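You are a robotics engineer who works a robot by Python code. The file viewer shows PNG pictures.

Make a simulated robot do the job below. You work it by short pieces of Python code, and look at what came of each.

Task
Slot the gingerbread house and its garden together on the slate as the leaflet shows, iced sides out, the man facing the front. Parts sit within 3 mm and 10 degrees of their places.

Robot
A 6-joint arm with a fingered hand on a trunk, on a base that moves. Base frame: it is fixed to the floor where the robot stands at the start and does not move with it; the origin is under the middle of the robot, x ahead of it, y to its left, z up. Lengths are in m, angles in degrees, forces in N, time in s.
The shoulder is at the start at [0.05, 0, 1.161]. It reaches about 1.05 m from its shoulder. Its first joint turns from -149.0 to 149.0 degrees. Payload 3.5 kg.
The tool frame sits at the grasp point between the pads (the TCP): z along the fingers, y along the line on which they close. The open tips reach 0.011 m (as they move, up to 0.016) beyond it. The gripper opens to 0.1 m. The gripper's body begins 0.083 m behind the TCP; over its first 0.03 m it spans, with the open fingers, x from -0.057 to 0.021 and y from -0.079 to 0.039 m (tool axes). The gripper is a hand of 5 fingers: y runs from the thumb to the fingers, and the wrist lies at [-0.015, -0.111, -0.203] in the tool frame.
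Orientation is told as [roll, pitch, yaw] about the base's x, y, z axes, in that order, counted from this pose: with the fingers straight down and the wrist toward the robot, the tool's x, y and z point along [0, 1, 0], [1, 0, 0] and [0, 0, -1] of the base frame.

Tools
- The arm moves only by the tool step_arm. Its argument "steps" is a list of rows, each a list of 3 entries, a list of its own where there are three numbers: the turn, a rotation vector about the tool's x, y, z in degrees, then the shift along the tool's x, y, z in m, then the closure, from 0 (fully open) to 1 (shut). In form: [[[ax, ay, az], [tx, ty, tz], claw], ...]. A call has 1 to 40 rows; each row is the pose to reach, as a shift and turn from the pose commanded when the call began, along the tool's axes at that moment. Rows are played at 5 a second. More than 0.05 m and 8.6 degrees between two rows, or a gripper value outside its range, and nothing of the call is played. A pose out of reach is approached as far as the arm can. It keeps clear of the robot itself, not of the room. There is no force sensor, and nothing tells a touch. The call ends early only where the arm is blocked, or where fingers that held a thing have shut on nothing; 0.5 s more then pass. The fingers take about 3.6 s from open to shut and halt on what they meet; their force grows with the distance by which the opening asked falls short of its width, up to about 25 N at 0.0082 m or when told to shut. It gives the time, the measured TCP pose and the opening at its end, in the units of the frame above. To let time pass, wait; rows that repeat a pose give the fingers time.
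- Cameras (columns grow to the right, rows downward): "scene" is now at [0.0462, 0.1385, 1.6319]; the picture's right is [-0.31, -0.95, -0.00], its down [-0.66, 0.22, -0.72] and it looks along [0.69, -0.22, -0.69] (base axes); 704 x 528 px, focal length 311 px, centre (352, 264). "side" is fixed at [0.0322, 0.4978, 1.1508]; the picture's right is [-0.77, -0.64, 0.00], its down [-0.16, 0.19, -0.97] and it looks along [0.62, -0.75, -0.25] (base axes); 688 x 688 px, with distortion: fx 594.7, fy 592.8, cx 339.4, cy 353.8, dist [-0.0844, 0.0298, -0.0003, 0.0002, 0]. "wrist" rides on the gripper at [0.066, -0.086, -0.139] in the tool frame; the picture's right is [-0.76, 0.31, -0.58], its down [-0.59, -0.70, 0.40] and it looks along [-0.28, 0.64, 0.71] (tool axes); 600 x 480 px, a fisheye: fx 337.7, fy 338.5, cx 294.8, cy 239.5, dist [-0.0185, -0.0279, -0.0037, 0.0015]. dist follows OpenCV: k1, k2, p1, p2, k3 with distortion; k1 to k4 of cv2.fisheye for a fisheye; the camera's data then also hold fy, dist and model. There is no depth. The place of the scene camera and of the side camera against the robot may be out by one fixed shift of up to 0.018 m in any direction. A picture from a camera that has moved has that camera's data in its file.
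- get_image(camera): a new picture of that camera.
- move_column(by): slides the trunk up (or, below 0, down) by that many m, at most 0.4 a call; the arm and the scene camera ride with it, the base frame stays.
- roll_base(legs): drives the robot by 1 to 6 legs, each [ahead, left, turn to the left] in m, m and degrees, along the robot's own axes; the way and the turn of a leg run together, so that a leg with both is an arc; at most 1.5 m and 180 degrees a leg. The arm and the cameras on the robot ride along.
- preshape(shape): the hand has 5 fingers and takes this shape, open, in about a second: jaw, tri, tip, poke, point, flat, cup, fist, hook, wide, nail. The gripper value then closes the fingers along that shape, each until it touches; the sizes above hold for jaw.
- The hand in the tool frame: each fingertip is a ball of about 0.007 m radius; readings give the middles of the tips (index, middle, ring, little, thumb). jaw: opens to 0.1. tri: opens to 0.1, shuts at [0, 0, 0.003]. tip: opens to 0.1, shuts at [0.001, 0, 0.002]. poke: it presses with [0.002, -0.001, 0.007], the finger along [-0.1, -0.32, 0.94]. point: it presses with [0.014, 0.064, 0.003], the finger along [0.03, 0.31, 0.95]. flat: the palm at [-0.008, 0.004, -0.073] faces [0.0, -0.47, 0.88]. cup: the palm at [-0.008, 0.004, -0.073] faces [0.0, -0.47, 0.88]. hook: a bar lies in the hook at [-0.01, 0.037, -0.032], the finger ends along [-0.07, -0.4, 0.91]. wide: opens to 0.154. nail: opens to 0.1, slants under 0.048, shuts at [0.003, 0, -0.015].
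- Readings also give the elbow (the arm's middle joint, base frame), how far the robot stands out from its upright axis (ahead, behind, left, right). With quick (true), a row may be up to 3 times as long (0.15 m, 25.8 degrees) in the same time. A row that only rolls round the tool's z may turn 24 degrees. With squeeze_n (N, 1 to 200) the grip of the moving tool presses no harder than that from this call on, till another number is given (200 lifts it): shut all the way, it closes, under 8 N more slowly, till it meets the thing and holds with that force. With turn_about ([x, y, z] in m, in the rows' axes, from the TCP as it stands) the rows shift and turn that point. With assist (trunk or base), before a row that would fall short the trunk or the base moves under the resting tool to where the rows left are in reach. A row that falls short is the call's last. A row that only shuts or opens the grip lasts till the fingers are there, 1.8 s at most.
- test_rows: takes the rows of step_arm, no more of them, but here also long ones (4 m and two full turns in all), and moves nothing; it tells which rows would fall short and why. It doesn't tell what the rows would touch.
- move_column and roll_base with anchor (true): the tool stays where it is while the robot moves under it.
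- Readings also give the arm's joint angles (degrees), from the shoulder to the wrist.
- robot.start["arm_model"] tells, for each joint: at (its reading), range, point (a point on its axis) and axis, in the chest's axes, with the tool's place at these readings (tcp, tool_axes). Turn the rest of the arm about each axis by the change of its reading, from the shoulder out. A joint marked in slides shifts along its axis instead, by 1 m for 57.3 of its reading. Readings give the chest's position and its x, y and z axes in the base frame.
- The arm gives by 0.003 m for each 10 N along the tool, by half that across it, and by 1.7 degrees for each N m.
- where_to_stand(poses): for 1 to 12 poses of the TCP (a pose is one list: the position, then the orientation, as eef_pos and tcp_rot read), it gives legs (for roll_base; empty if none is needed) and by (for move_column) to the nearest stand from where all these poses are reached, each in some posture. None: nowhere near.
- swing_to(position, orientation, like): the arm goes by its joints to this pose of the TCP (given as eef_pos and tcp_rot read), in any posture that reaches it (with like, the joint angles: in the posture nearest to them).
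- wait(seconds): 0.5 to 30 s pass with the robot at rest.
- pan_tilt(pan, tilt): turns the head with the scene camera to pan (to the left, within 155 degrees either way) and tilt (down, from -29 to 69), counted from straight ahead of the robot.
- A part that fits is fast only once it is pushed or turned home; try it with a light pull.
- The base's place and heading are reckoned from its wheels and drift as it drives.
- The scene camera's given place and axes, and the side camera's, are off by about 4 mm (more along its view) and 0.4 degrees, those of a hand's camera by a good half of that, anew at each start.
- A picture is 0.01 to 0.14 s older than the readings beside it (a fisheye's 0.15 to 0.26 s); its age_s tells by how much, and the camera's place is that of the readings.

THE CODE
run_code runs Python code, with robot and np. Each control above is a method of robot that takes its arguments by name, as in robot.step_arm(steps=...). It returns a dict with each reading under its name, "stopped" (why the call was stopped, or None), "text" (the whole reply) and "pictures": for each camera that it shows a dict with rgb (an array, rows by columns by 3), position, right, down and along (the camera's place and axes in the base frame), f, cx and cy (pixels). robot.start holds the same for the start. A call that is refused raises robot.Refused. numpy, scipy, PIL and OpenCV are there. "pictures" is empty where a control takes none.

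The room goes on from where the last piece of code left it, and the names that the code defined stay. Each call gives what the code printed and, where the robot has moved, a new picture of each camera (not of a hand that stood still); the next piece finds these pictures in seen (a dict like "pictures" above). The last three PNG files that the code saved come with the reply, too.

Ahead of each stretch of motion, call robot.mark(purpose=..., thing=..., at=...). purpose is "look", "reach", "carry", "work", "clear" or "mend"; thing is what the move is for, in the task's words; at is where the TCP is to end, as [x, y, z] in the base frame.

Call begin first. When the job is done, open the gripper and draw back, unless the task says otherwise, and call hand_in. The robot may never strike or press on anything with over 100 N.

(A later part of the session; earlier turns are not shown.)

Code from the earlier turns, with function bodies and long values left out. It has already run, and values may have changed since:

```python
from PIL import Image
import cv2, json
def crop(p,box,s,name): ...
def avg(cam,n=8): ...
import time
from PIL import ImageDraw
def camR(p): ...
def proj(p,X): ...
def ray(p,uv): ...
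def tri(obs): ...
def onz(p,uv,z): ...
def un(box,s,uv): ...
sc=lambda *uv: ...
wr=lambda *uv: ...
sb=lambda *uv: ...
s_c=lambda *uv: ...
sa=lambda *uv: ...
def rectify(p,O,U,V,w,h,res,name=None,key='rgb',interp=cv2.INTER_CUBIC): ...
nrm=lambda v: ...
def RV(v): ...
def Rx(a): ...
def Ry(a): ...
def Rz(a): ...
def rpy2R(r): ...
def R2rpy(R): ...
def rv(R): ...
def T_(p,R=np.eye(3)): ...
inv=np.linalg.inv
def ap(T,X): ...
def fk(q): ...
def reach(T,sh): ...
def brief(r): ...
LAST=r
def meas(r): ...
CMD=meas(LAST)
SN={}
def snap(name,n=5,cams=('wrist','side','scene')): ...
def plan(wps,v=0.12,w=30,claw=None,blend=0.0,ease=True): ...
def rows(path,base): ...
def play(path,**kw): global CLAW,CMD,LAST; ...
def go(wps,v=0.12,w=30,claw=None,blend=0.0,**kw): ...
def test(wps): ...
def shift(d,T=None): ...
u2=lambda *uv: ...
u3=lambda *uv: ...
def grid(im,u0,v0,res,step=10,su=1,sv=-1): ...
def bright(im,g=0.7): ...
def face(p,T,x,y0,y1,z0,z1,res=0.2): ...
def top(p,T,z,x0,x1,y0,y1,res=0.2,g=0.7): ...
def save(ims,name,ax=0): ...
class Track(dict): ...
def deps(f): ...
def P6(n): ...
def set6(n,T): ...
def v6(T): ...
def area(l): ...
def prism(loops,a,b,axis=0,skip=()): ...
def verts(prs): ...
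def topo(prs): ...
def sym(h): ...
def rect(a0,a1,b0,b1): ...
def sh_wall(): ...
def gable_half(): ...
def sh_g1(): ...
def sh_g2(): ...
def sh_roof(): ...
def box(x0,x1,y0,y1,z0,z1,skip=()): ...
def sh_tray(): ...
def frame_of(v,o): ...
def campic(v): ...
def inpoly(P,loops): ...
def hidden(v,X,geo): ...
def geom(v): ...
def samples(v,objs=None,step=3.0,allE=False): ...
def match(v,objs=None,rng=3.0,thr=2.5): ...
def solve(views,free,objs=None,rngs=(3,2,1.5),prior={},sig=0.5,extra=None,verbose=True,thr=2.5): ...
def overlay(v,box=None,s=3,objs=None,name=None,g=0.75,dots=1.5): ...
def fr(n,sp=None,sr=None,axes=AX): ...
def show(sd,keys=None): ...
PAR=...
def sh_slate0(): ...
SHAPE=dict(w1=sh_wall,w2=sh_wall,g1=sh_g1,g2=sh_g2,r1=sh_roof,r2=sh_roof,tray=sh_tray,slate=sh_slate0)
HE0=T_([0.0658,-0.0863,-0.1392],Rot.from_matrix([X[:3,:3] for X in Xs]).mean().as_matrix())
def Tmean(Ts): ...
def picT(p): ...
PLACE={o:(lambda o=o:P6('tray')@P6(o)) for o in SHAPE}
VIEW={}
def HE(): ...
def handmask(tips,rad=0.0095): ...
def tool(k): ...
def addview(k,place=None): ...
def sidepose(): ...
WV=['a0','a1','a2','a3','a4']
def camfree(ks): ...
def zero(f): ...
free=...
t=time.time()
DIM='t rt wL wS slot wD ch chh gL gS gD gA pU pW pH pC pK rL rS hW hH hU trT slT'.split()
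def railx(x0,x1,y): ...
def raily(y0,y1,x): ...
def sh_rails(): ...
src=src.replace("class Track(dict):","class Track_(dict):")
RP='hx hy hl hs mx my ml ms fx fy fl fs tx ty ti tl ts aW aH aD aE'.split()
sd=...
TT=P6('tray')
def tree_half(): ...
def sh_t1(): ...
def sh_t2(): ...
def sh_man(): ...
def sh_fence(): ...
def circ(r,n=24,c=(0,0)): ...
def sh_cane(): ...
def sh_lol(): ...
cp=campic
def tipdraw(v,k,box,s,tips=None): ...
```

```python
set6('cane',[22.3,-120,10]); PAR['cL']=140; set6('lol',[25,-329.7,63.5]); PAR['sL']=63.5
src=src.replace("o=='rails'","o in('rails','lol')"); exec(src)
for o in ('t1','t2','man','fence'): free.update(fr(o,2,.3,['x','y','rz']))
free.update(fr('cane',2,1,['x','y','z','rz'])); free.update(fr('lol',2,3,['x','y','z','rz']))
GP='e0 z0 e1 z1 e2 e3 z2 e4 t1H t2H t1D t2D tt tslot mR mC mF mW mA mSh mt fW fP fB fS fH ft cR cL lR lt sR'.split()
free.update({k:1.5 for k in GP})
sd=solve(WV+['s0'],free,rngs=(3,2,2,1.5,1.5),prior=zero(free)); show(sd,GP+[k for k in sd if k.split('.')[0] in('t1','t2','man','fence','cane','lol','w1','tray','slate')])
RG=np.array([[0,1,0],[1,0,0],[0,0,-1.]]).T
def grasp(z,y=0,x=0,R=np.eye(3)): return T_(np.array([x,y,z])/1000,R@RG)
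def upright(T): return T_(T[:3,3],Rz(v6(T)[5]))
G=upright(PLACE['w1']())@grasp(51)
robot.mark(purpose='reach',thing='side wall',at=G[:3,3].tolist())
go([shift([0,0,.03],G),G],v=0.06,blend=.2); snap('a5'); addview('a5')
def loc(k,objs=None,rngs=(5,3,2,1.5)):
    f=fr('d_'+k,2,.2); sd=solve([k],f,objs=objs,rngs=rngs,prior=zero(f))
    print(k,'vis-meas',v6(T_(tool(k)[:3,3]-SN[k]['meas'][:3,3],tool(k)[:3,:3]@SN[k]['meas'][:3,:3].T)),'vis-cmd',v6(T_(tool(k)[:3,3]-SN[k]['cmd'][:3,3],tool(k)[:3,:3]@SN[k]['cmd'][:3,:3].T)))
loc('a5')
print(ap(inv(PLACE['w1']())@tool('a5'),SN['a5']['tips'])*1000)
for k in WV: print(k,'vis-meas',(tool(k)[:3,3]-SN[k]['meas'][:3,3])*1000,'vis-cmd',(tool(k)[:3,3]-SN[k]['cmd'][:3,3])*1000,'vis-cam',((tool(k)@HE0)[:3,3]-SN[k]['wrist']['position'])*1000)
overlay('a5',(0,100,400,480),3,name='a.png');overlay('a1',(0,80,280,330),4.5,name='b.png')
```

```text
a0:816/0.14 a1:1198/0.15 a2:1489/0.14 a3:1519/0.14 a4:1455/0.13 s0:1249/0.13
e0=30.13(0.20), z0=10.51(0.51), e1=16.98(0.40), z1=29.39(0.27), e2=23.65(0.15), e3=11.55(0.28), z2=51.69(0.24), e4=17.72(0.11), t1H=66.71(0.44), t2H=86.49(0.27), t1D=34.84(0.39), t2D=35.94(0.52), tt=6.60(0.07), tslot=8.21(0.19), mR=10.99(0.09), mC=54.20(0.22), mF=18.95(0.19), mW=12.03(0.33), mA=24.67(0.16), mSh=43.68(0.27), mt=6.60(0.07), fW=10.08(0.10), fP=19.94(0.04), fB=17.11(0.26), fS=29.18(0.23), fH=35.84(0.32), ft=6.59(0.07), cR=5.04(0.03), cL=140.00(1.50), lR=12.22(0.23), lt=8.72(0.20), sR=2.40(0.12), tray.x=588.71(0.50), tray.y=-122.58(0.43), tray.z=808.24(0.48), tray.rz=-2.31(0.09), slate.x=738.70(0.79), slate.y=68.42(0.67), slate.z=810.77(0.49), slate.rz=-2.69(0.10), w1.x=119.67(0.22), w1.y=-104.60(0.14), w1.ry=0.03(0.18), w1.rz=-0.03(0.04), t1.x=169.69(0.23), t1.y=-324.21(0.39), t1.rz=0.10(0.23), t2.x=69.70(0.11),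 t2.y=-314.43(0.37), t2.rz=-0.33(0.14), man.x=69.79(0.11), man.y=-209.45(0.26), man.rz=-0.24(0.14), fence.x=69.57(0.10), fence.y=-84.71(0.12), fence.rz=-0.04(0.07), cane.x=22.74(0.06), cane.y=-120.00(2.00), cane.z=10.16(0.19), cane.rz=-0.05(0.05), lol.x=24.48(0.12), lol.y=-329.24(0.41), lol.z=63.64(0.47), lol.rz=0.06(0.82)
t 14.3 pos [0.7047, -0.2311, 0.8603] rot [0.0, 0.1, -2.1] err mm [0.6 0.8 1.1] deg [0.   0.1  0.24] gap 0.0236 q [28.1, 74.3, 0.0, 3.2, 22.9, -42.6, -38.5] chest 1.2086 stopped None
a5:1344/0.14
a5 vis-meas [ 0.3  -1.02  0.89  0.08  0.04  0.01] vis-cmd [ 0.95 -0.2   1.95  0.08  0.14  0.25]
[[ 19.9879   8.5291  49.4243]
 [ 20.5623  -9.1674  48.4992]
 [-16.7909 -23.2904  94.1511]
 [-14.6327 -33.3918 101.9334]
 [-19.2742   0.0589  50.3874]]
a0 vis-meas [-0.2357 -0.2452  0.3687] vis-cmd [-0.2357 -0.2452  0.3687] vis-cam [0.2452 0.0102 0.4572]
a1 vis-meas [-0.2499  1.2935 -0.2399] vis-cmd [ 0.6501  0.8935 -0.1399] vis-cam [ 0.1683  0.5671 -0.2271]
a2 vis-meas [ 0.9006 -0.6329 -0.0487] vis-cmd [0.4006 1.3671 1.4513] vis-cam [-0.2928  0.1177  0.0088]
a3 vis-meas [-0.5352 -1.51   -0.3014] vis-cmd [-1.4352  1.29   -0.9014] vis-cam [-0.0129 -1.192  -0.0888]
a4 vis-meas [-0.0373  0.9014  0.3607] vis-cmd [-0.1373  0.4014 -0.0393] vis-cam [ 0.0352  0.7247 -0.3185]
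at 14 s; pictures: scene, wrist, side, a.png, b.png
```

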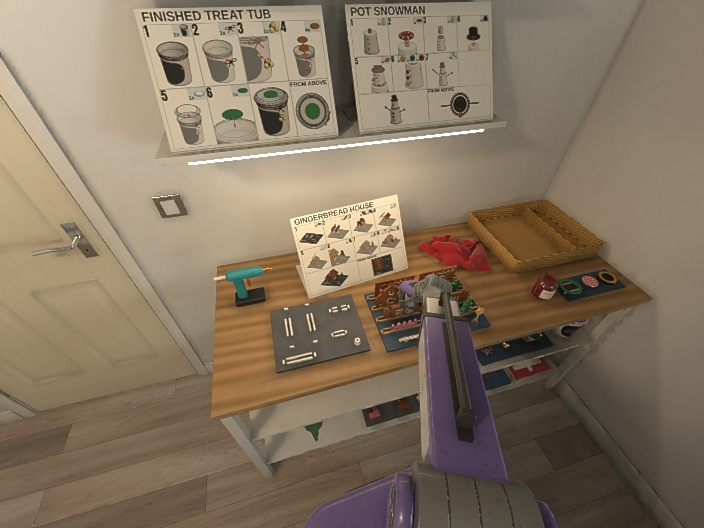

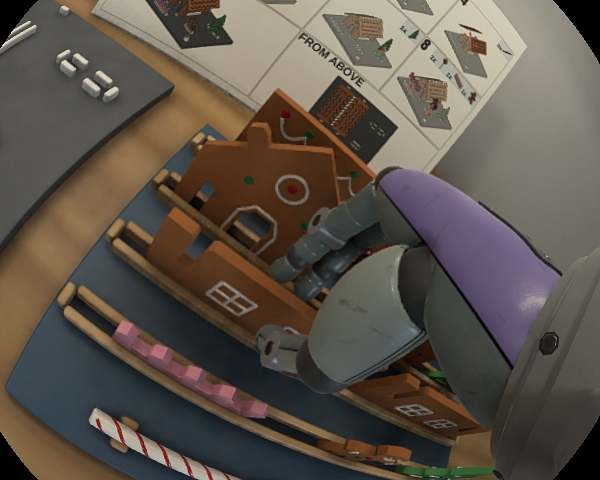

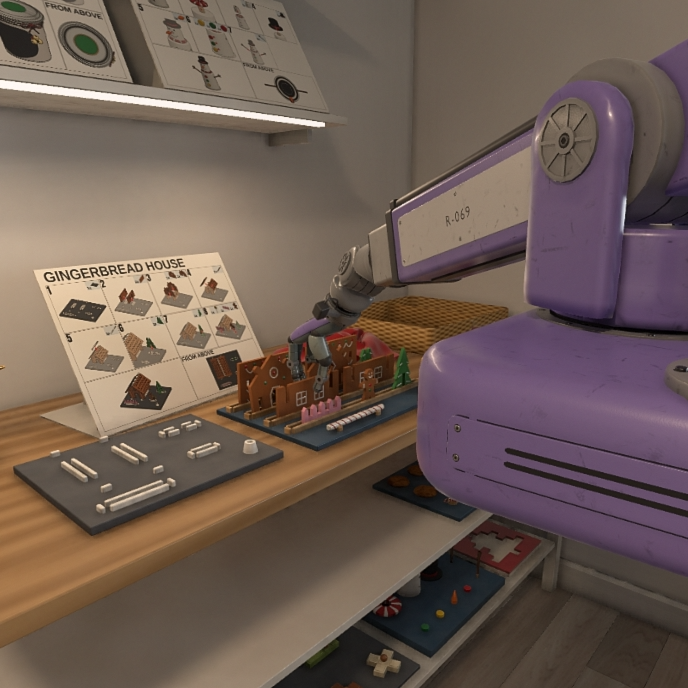

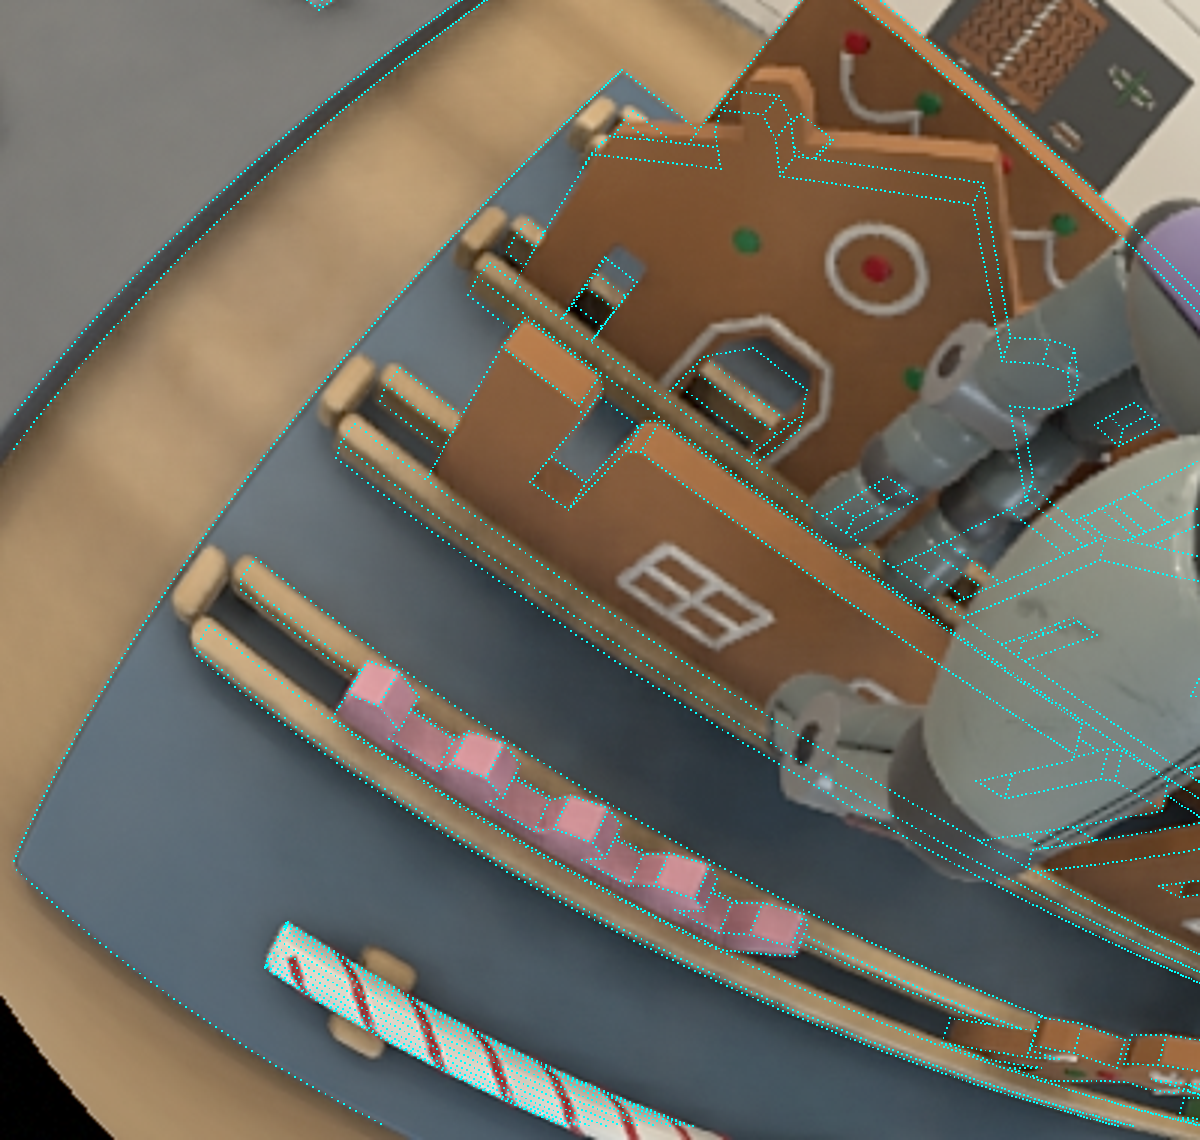

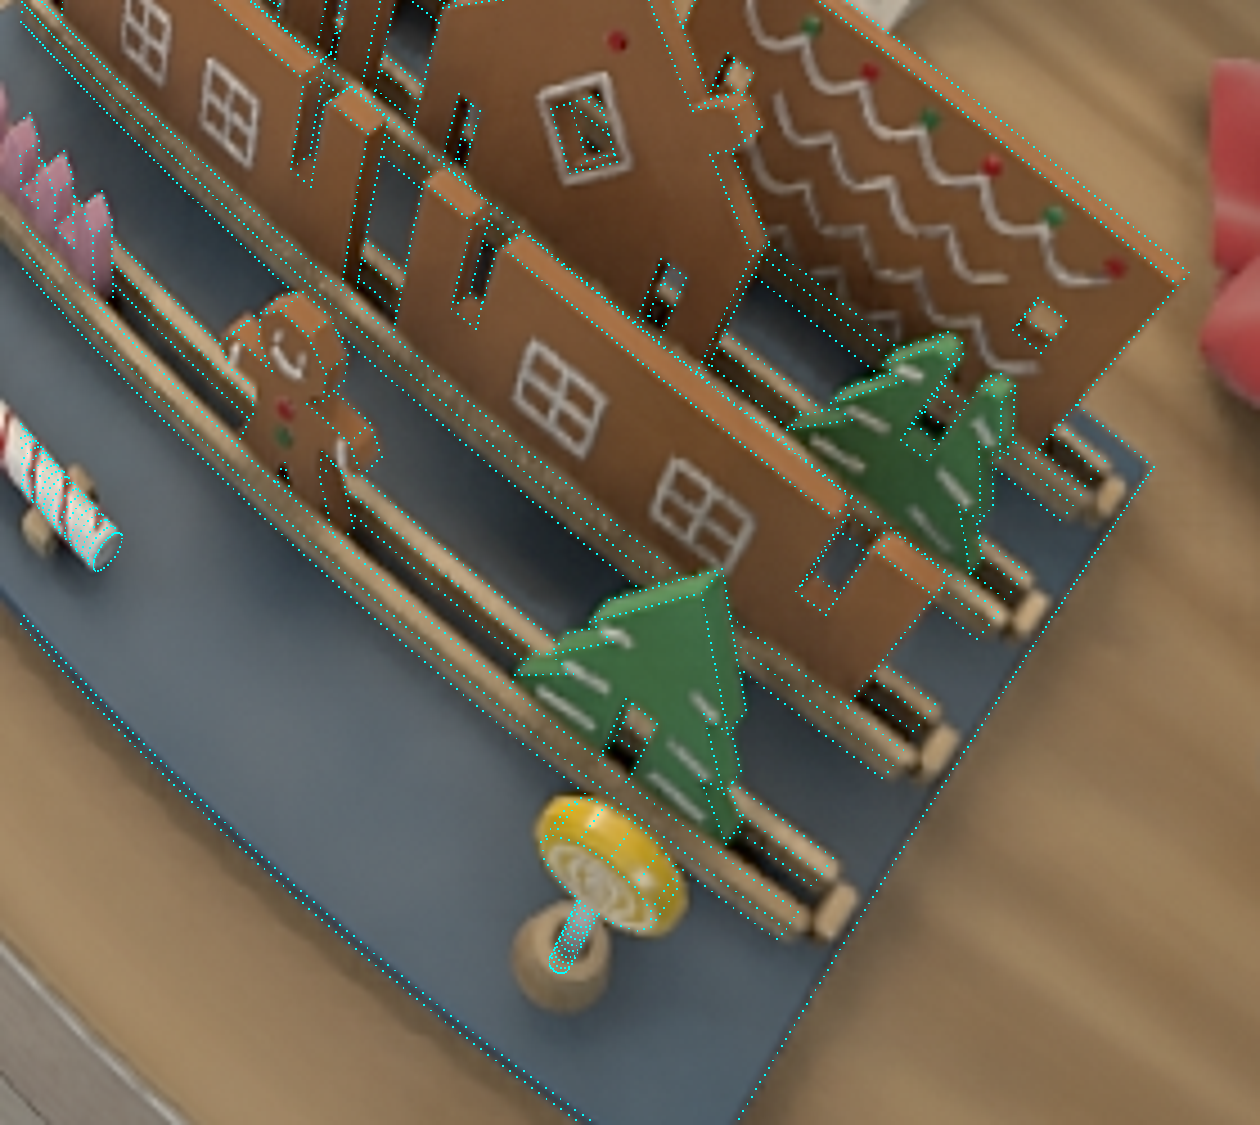

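```python
def newpose(o,n,frame,views,T=None):
    "from now on object o has pose frame()@P6(n)"
    set6(n,inv(frame())@(PLACE[o]() if T is None else T)); PLACE[o]=lambda:frame()@P6(n)
    for v in views:
        if v in VIEW: VIEW[v]['objs'][o]=PLACE[o]
TRAY=PLACE['tray']; SLATE=PLACE['slate']
newpose('g1','g1b',TRAY,['a5','a5s']); PAR['g1b.ry']=5
f=fr('g1b',2,3,['x','y','z','ry','rz']); sd=solve(['a5'],f,objs=['g1'],rngs=(6,4,3,2,1.5)); show(sd)
overlay('a5',(100,100,400,380),4,name='a.png',objs=['g1'])
save([tipdraw('a5s','a5',(240,310,350,430),7),overlay('a5s',(240,310,350,430),7,objs=['g1'])],'b.png',1)
```

```text
a5:182/0.26
g1b.x=169.69(0.44), g1b.y=-74.67(0.05), g1b.z=0.69(0.18), g1b.ry=7.81(0.32), g1b.rz=0.30(0.24)
at 14 s; pictures: a.png, b.png
```

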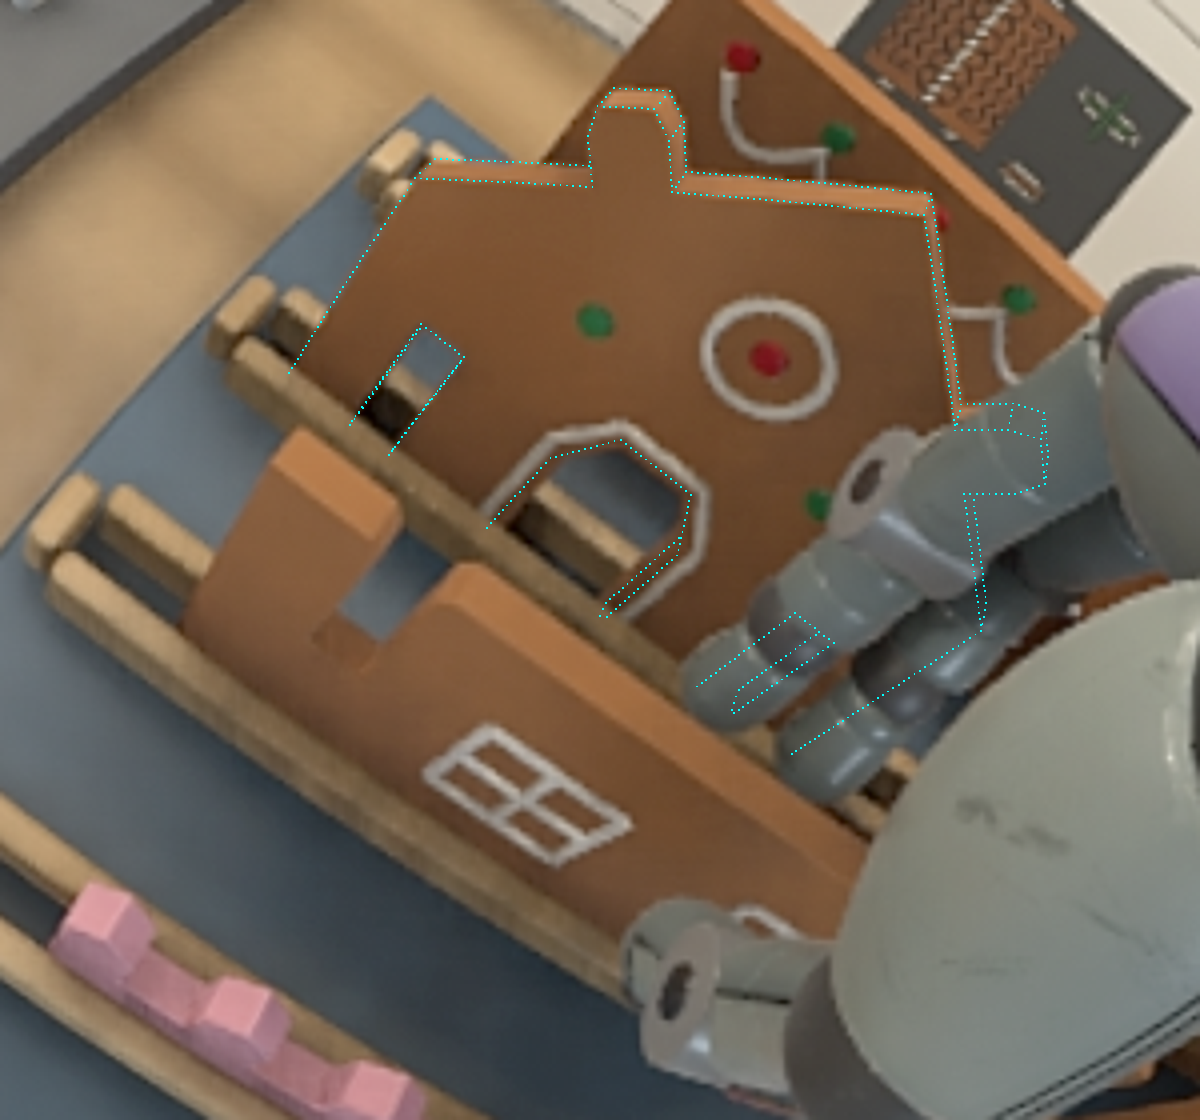

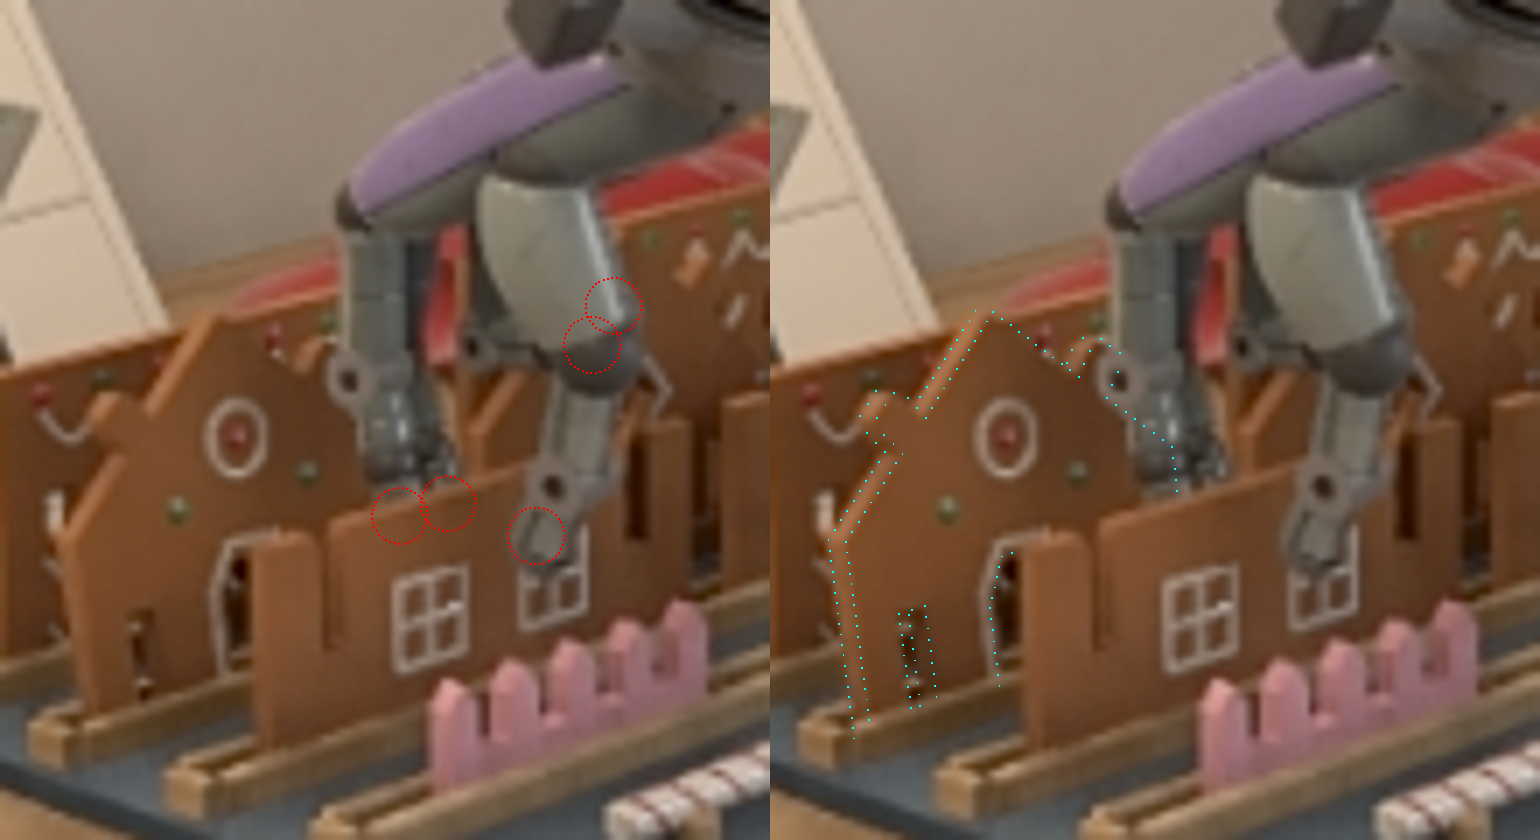

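```python
r=play([(CMD,1.0)],squeeze_n=10); print(r['fingertips'])
snap('a6'); addview('a6'); loc('a6',objs=[o for o in SHAPE if o!='w1'])
def hold(o,n,k,T=None):
    "object o rides in the hand with pose P6(n) in the tool frame in snap k"
    if T is not None: set6(n,inv(tool(k)@T_([0,0,0],RG.T))@T)
    for v in (k,k+'s'):
        if v in VIEW: VIEW[v]['objs'][o]=lambda:tool(k)@T_([0,0,0],RG.T)@P6(n)
hold('w1','h_w1a','a6',PLACE['w1']()); print(v6(P6('h_w1a')))
f=fr('h_w1a',2,3); sd=solve(['a6','a6s'],f,objs=['w1'],rngs=(4,3,2,1.5)); show(sd)
print(v6(inv(TRAY())@VIEW['a6']['objs']['w1']()))
overlay('a6',(100,140,500,460),3.4,name='a.png',objs=['g1','w1'])
```

```text
t 16.3 pos [0.7051, -0.2312, 0.8601] rot [0.0, 0.1, -2.1] err mm [1.  0.7 0.9] deg [0.   0.1  0.24] gap 0.0011 q [28.1, 74.3, 0.0, 3.3, 22.9, -42.5, -38.6] chest 1.2086 stopped None
[[0.008, 0.0071, 0.0021], [-0.0098, 0.0057, 0.0045], [-0.0227, -0.019, -0.0471], [-0.0314, -0.0165, -0.0557], [0.0005, -0.0109, 0.0032]]
a6:1299/0.17
a6 vis-meas [-0.44 -0.54 -0.69  0.09 -0.01  0.04] vis-cmd [0.61 0.18 0.17 0.09 0.09 0.28]
[ -0.52  -0.28 -51.17  -0.09  -0.06  -0.28]
a6:114/0.12 a6s:83/0.28
h_w1a.x=-1.35(0.26), h_w1a.y=-0.44(0.14), h_w1a.z=-50.75(0.25), h_w1a.rx=0.18(0.16), h_w1a.ry=-1.51(0.26), h_w1a.rz=-0.28(0.12)
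[ 118.84 -104.76    0.42    0.27   -1.42   -0.03]
at 16 s; pictures: scene, wrist, side, a.png
```

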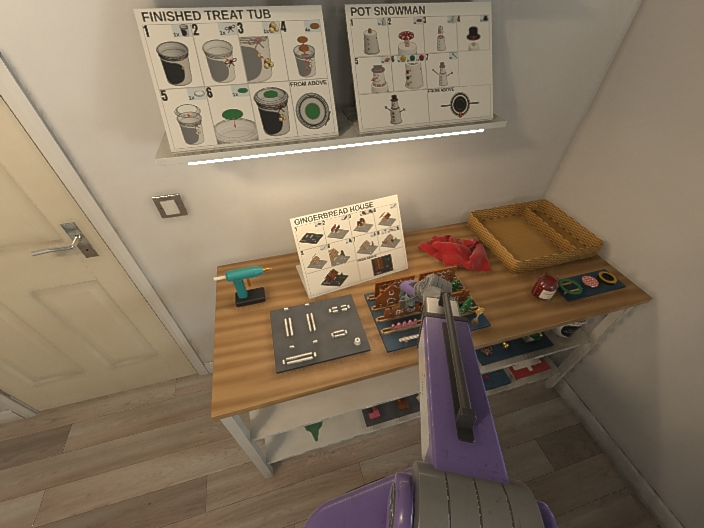

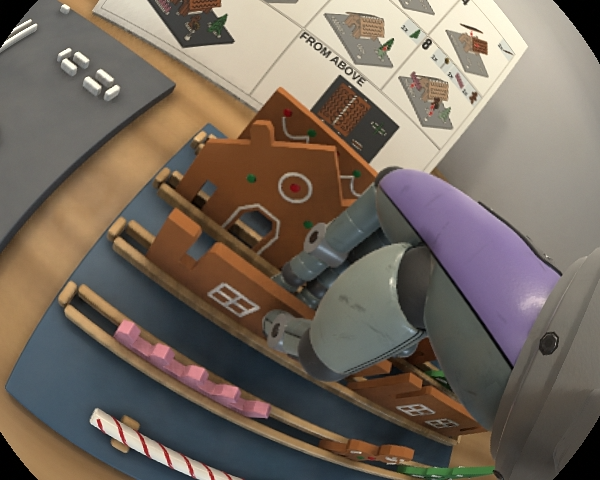

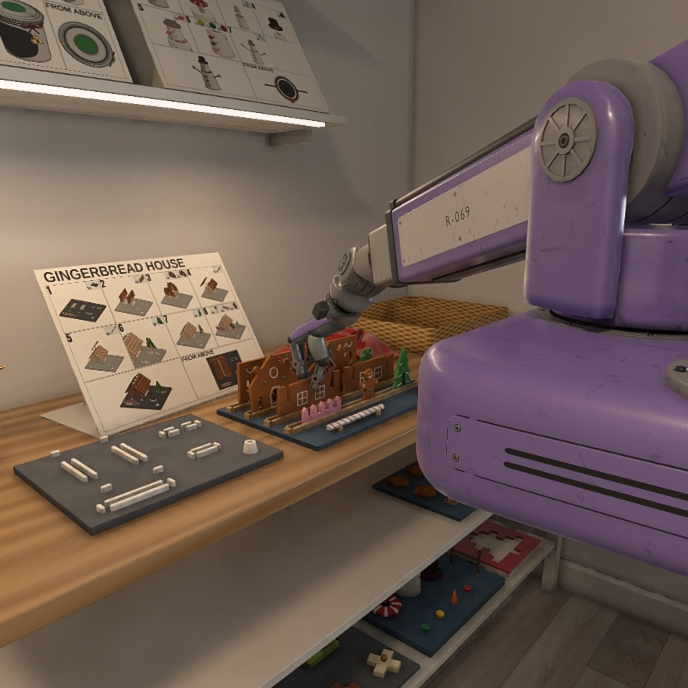

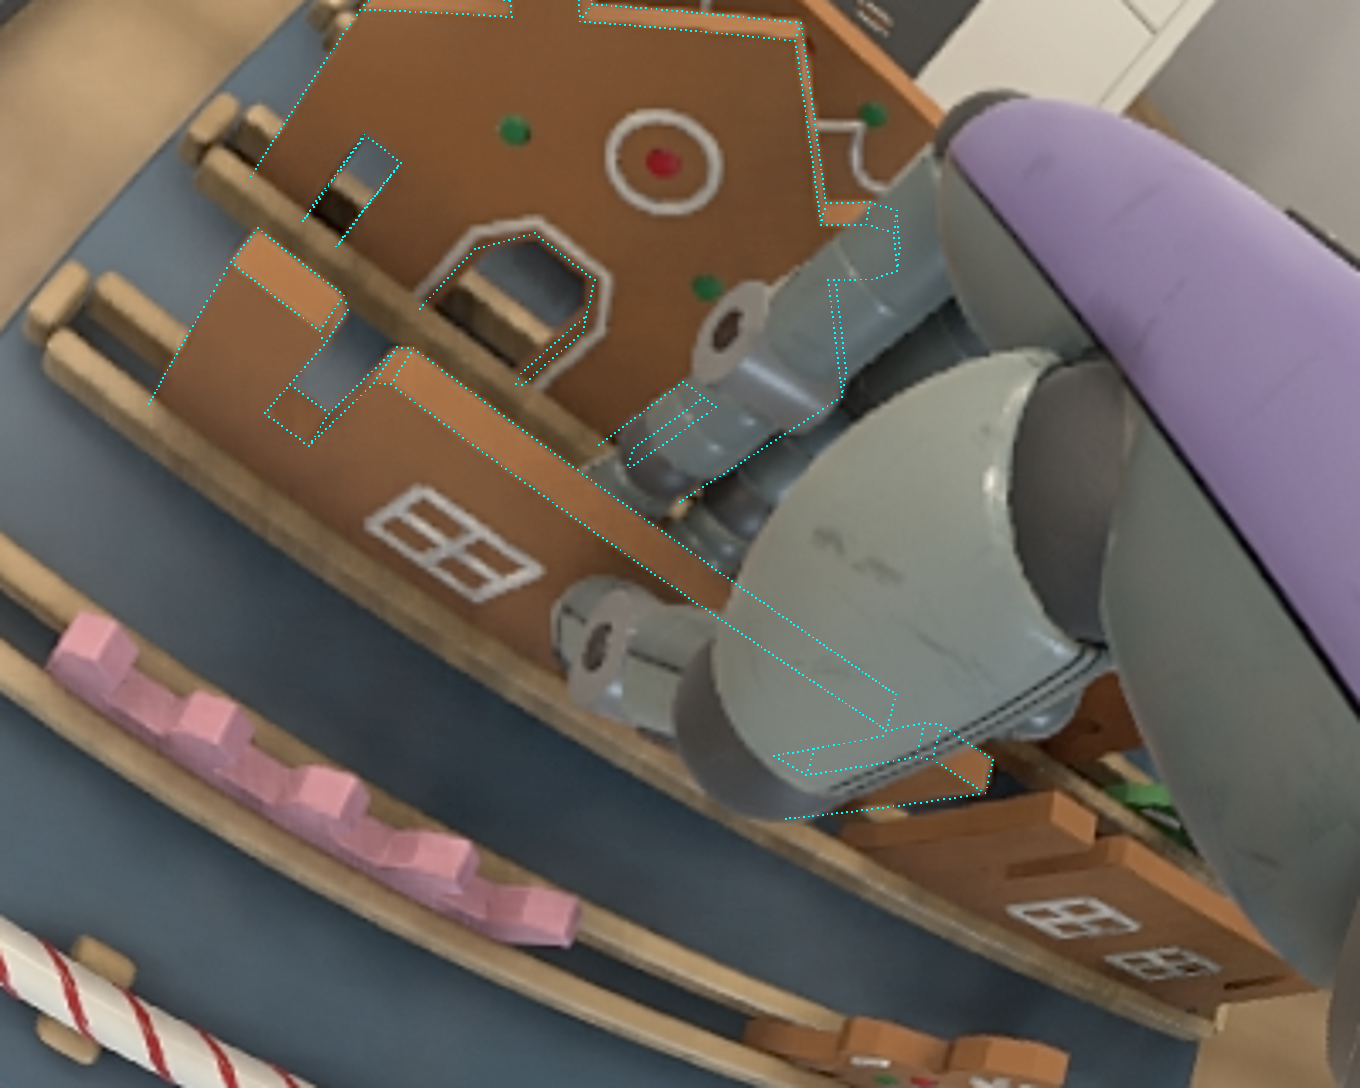

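```python
TG=T_([0,0,0],RG.T)
def mm(*v): return np.array(v,float)/1000
def target(o):
    p=PAR; S=SLATE()
    return S@dict(w1=lambda:T_(mm(p['hx'],p['hy']+p['gS'],0),Rz(-90)),w2=lambda:T_(mm(p['hx'],p['hy']-p['gS'],0),Rz(90)),
      g1=lambda:T_(mm(p['hx']-p['wS'],p['hy'],0)),g2=lambda:T_(mm(p['hx']+p['wS'],p['hy'],0),Rz(180)),
      t1=lambda:T_(mm(p['tx'],p['ty'],0)),man=lambda:T_(mm(p['mx'],p['my'],0)),fence=lambda:T_(mm(p['fx'],p['fy'],0)))[o]()
def toolfor(Tobj,h): return Tobj@inv(TG@P6(h))
Gp=toolfor(target('w1'),'h_w1a')
up=shift([0,0,.05]); hov=shift([0,0,.022],Gp)
wps=[up,shift([0,0,.055],Gp),hov]
test(wps)
robot.mark(purpose='carry',thing='side wall',at=Gp[:3,3].tolist())
go(wps,v=[.07,.15,.06],w=35,blend=.25)
snap('b1'); addview('b1'); hold('w1','h_w1a','b1'); print(LAST['fingertips'])
overlay('b1',(0,0,600,480),2.3,name='a.png'); overlay('b1s',(0,330,300,540),4.5,name='b.png',objs=['w1','rails'])
```

```text
every row is in reach
fingertips at the last pose, as now bent (base frame): [[0.781, 0.152, 0.882], [0.763, 0.152, 0.879], [0.751, 0.177, 0.932], [0.743, 0.175, 0.941], [0.774, 0.169, 0.881]]
t 21.6 pos [0.773, 0.1593, 0.8831] rot [-0.1, 1.3, -92.0] err mm [-1.4  2.5 -0.4] deg [-0.22 -0.06  0.42] gap 0.0002 q [-22.9, 80.0, 0.0, 12.0, -32.1, -95.9, 116.2] chest 1.2087 stopped None
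[[0.0091, 0.0056, 0.0021], [-0.0069, 0.006, 0.0043], [-0.0227, -0.0192, -0.0558], [-0.0317, -0.0165, -0.0622], [0.0005, -0.0109, 0.0032]]
at 22 s; pictures: scene, wrist, side, a.png, b.png
```

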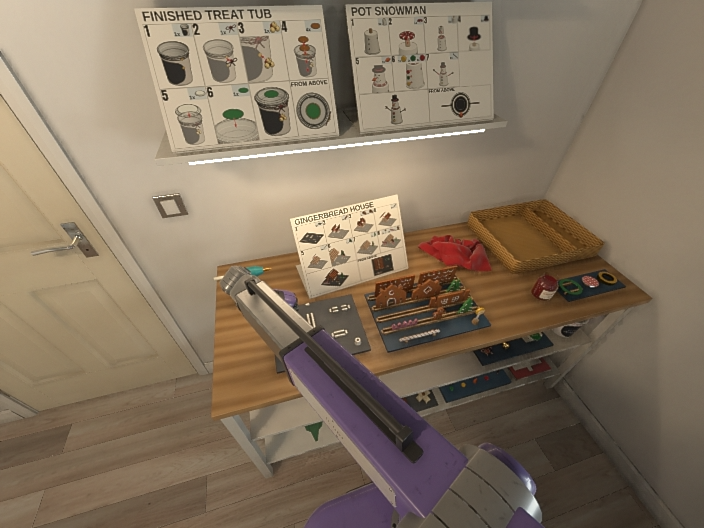

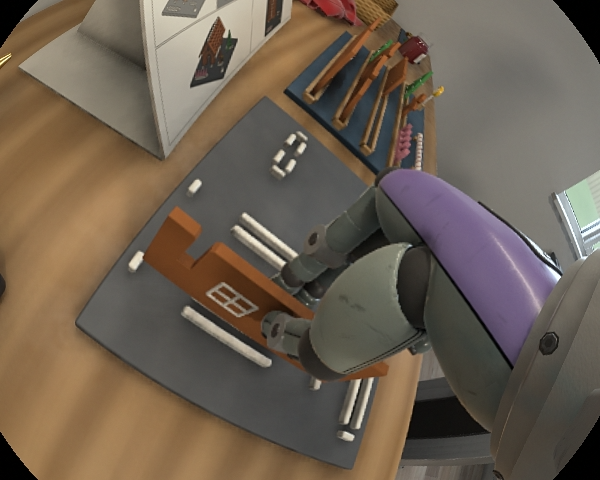

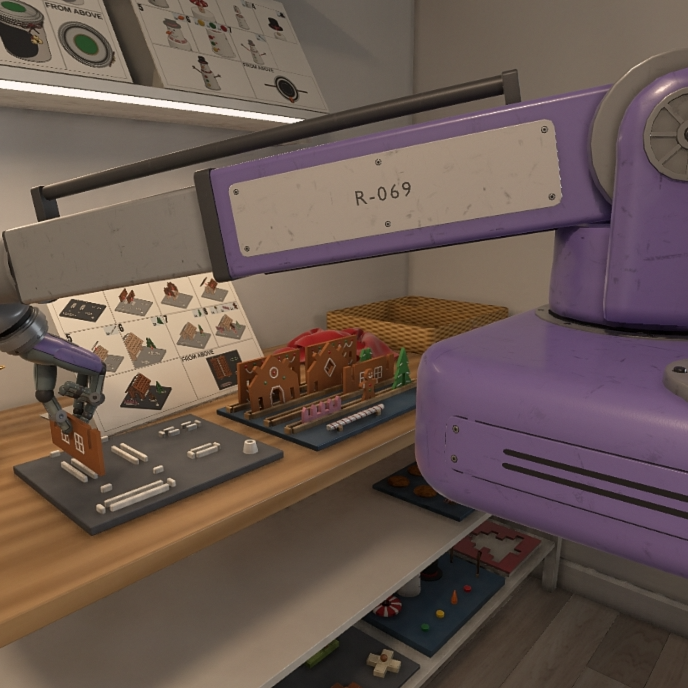

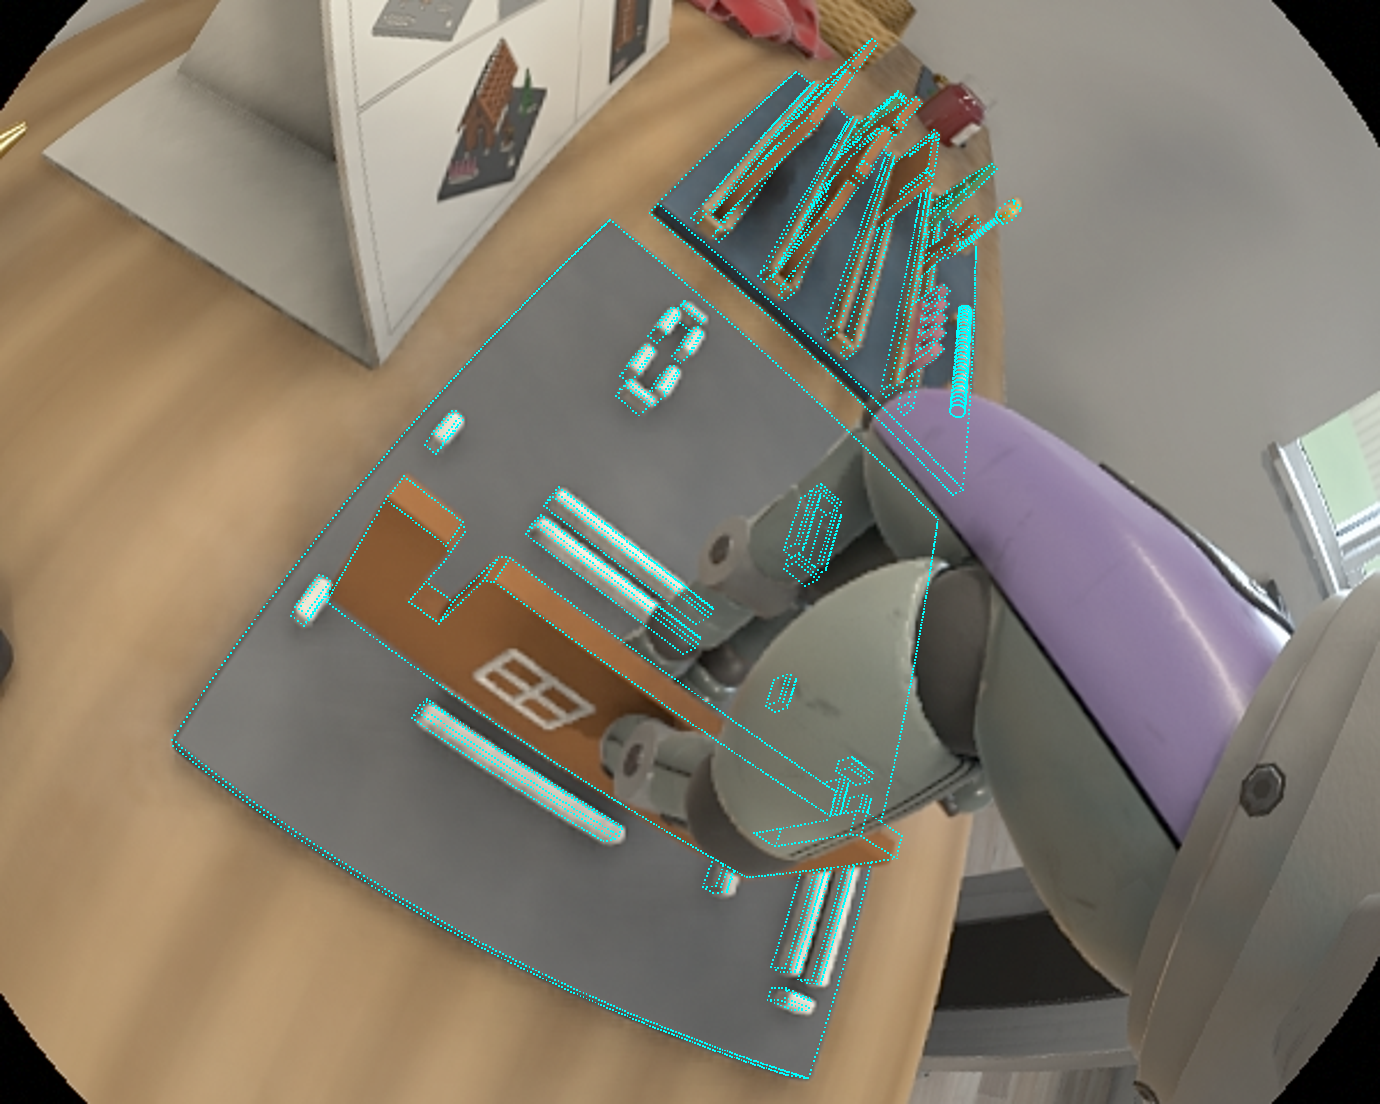

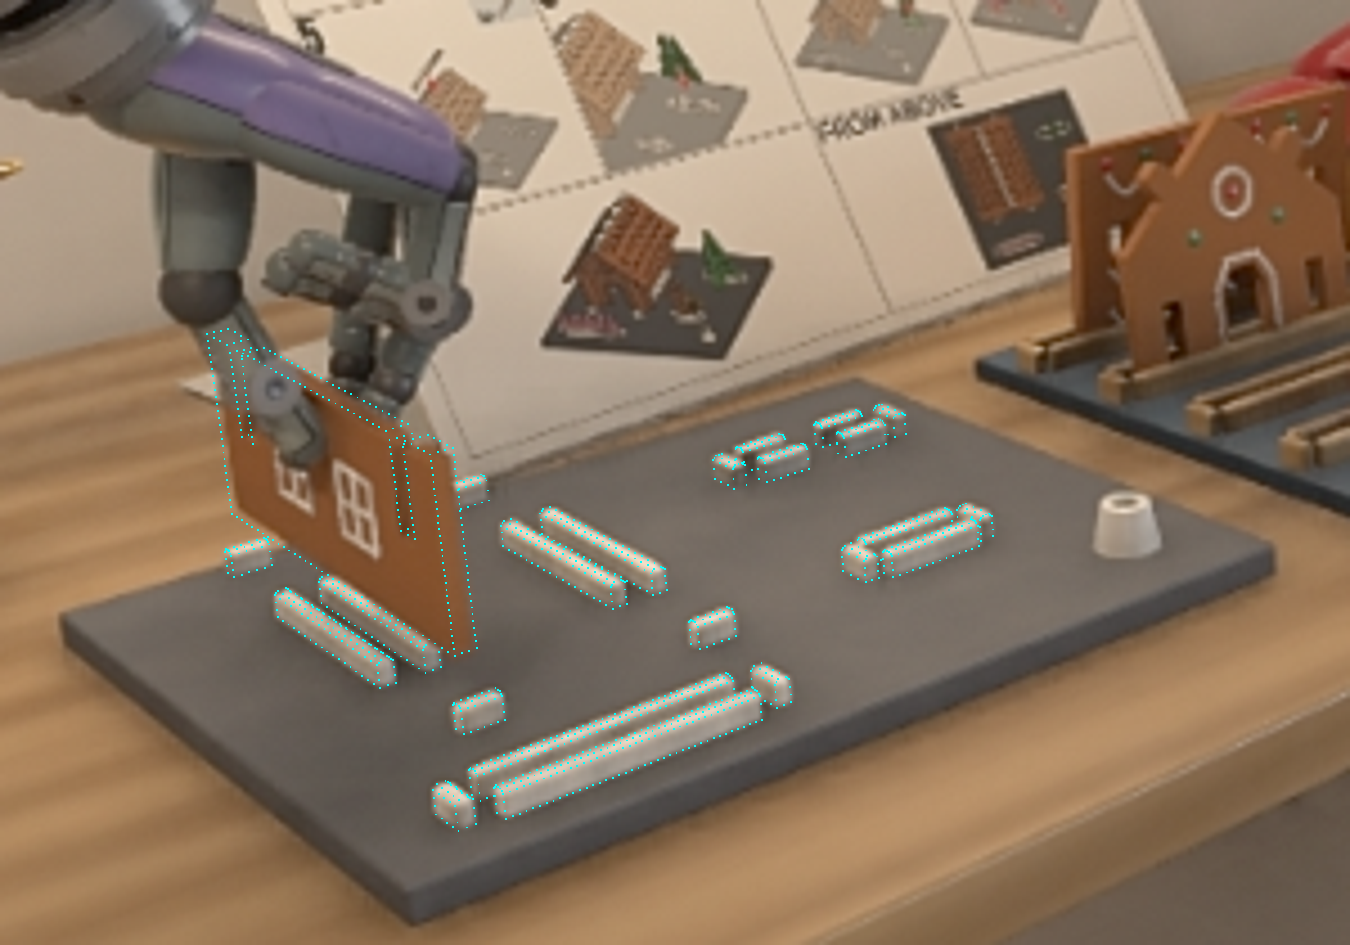

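```python
def closedmask():
    m=np.zeros((480,600),np.uint8)
    cv2.fillPoly(m,[np.array([(372,176),(390,164),(430,170),(485,197),(565,262),(600,248),(600,480),(486,480),(486,436),(445,402),(428,356),(412,358),(404,351),(348,377),(330,383),(311,377),(299,361),(269,351),(260,330),(259,320),(266,308),(283,309),(310,318),(318,299),(316,311),(270,279),(300,248),(305,229),(324,220),(372,186)],np.int32)],1)
    m=cv2.dilate(m,np.ones((3,3),np.uint8)); yy,xx=np.mgrid[:480,:600]; m[np.hypot(xx-294.8,yy-239.5)>338]=1
    return m
CM=closedmask()
for k in ('a6','b1'): VIEW[k]['mask']=CM
hold('w1','h_w1b','b1',VIEW['b1']['objs']['w1']())
loc('b1',objs=['slate','rails','tray'])
WV+=['a5','a6','b1']
for o in SHAPE:
    if o!='w1': pass
free.update(camfree(WV)); free.update(fr('he',2,.3)); free.update(fr('g1b',2,3,['x','y','z','ry','rz'])); free.update(fr('h_w1a',2,3)); free.update(fr('h_w1b',2,3)); free['aC']=.5
for k in WV: free['d_'+k+'.x']=free['d_'+k+'.y']=0.8
# side views other than s0 only count for the parts that moved
src=src.replace("for o in (objs or g):\n        if o not in g: continue","for o in (objs or g):\n        if o not in g or (not allE and 'only' in VIEW[v] and o not in VIEW[v]['only']): continue"); exec(src)
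VIEW['b1s']['only']=['w1']; VIEW['a6s']['only']=['w1','g1']
SV=['s0','a6s','b1s']
sd=solve(WV+SV,free,rngs=(3,2,2,1.5,1.5),prior=zero(free)); show(sd,[k for k in sd if k.split('.')[0] in('he','side','slate','tray','d_b1','h_w1a','h_w1b')]+RP+['aC','slX','slY','slT','wH','wL','t','trX','trY'])
def rel(o,k,Tt=None): 
    Tt=target(o) if Tt is None else Tt; return v6(inv(Tt)@VIEW[k]['objs'][o]())
print('rel',rel('w1','b1'))
overlay('b1',(100,160,420,460),4.2,name='a.png')
```

```text
b1:829/0.20
b1 vis-meas [ 0.32 -1.87 -1.26 -0.09  0.14 -0.08] vis-cmd [-1.1   0.62 -1.62 -0.31  0.08  0.33]
a0:819/0.13 a1:1207/0.15 a2:1489/0.15 a3:1523/0.15 a4:1451/0.12 a5:1454/0.13 a6:1492/0.14 b1:1515/0.18 s0:1255/0.14 a6s:143/0.22 b1s:115/0.41
he.rx=-0.03(0.04), he.ry=-0.13(0.03), he.rz=-0.14(0.09), side.x=2.05(1.61), side.y=4.76(1.63), side.z=13.33(1.28), side.rx=-0.05(0.02), side.ry=0.04(0.03), side.rz=-0.23(0.09), tray.x=588.92(0.65), tray.y=-122.41(0.72), tray.z=808.59(1.12), tray.rz=-2.27(0.09), slate.x=738.99(0.69), slate.y=68.67(0.66), slate.z=811.03(1.12), slate.rz=-2.69(0.09), d_b1.x=0.02(0.73), d_b1.y=0.28(0.72), d_b1.z=1.39(0.27), d_b1.rx=-0.01(0.04), d_b1.ry=-0.01(0.05), d_b1.rz=0.07(0.03), he.x=-0.06(0.73), he.y=0.38(0.68), he.z=-0.07(1.11), h_w1a.x=-0.75(0.69), h_w1a.y=-0.32(0.68), h_w1a.z=-50.75(1.10), h_w1a.rx=0.26(0.13), h_w1a.ry=-1.55(0.27), h_w1a.rz=-0.18(0.12), h_w1b.x=-0.68(0.66), h_w1b.y=0.89(0.67), h_w1b.z=-50.87(1.10), h_w1b.rx=1.17(0.11), h_w1b.ry=-2.33(0.09), h_w1b.rz=-1.03(0.11), hx=29.91(0.15), hy=54.77(0.09), hl=35.19(0.21), hs=78.73(0.17), mx=-39.69(0.30), my=-64.66(0.30), ml=16.80(0.60), ms=22.87(0.31), fx=-95.28(0.16), fy=75.25(0.23), fl=39.27(0.29), fs=48.45(0.23), tx=60.19(0.13), ty=-89.86(0.13), ti=7.84(0.13), tl=24.94(0.14), ts=33.56(0.09), aW=4.81(0.08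), aH=8.85(0.23), aD=7.01(0.03), aE=12.36(0.20), aC=1.01(0.27), slX=238.96(0.32), slY=298.56(0.35), slT=11.15(0.07), wH=60.82(0.11), wL=149.48(0.18), t=6.65(0.02), trX=249.26(0.29), trY=379.35(0.41)
rel [ 0.19  0.98 20.27  1.02 -1.09 -0.45]
at 22 s; pictures: a.png
```

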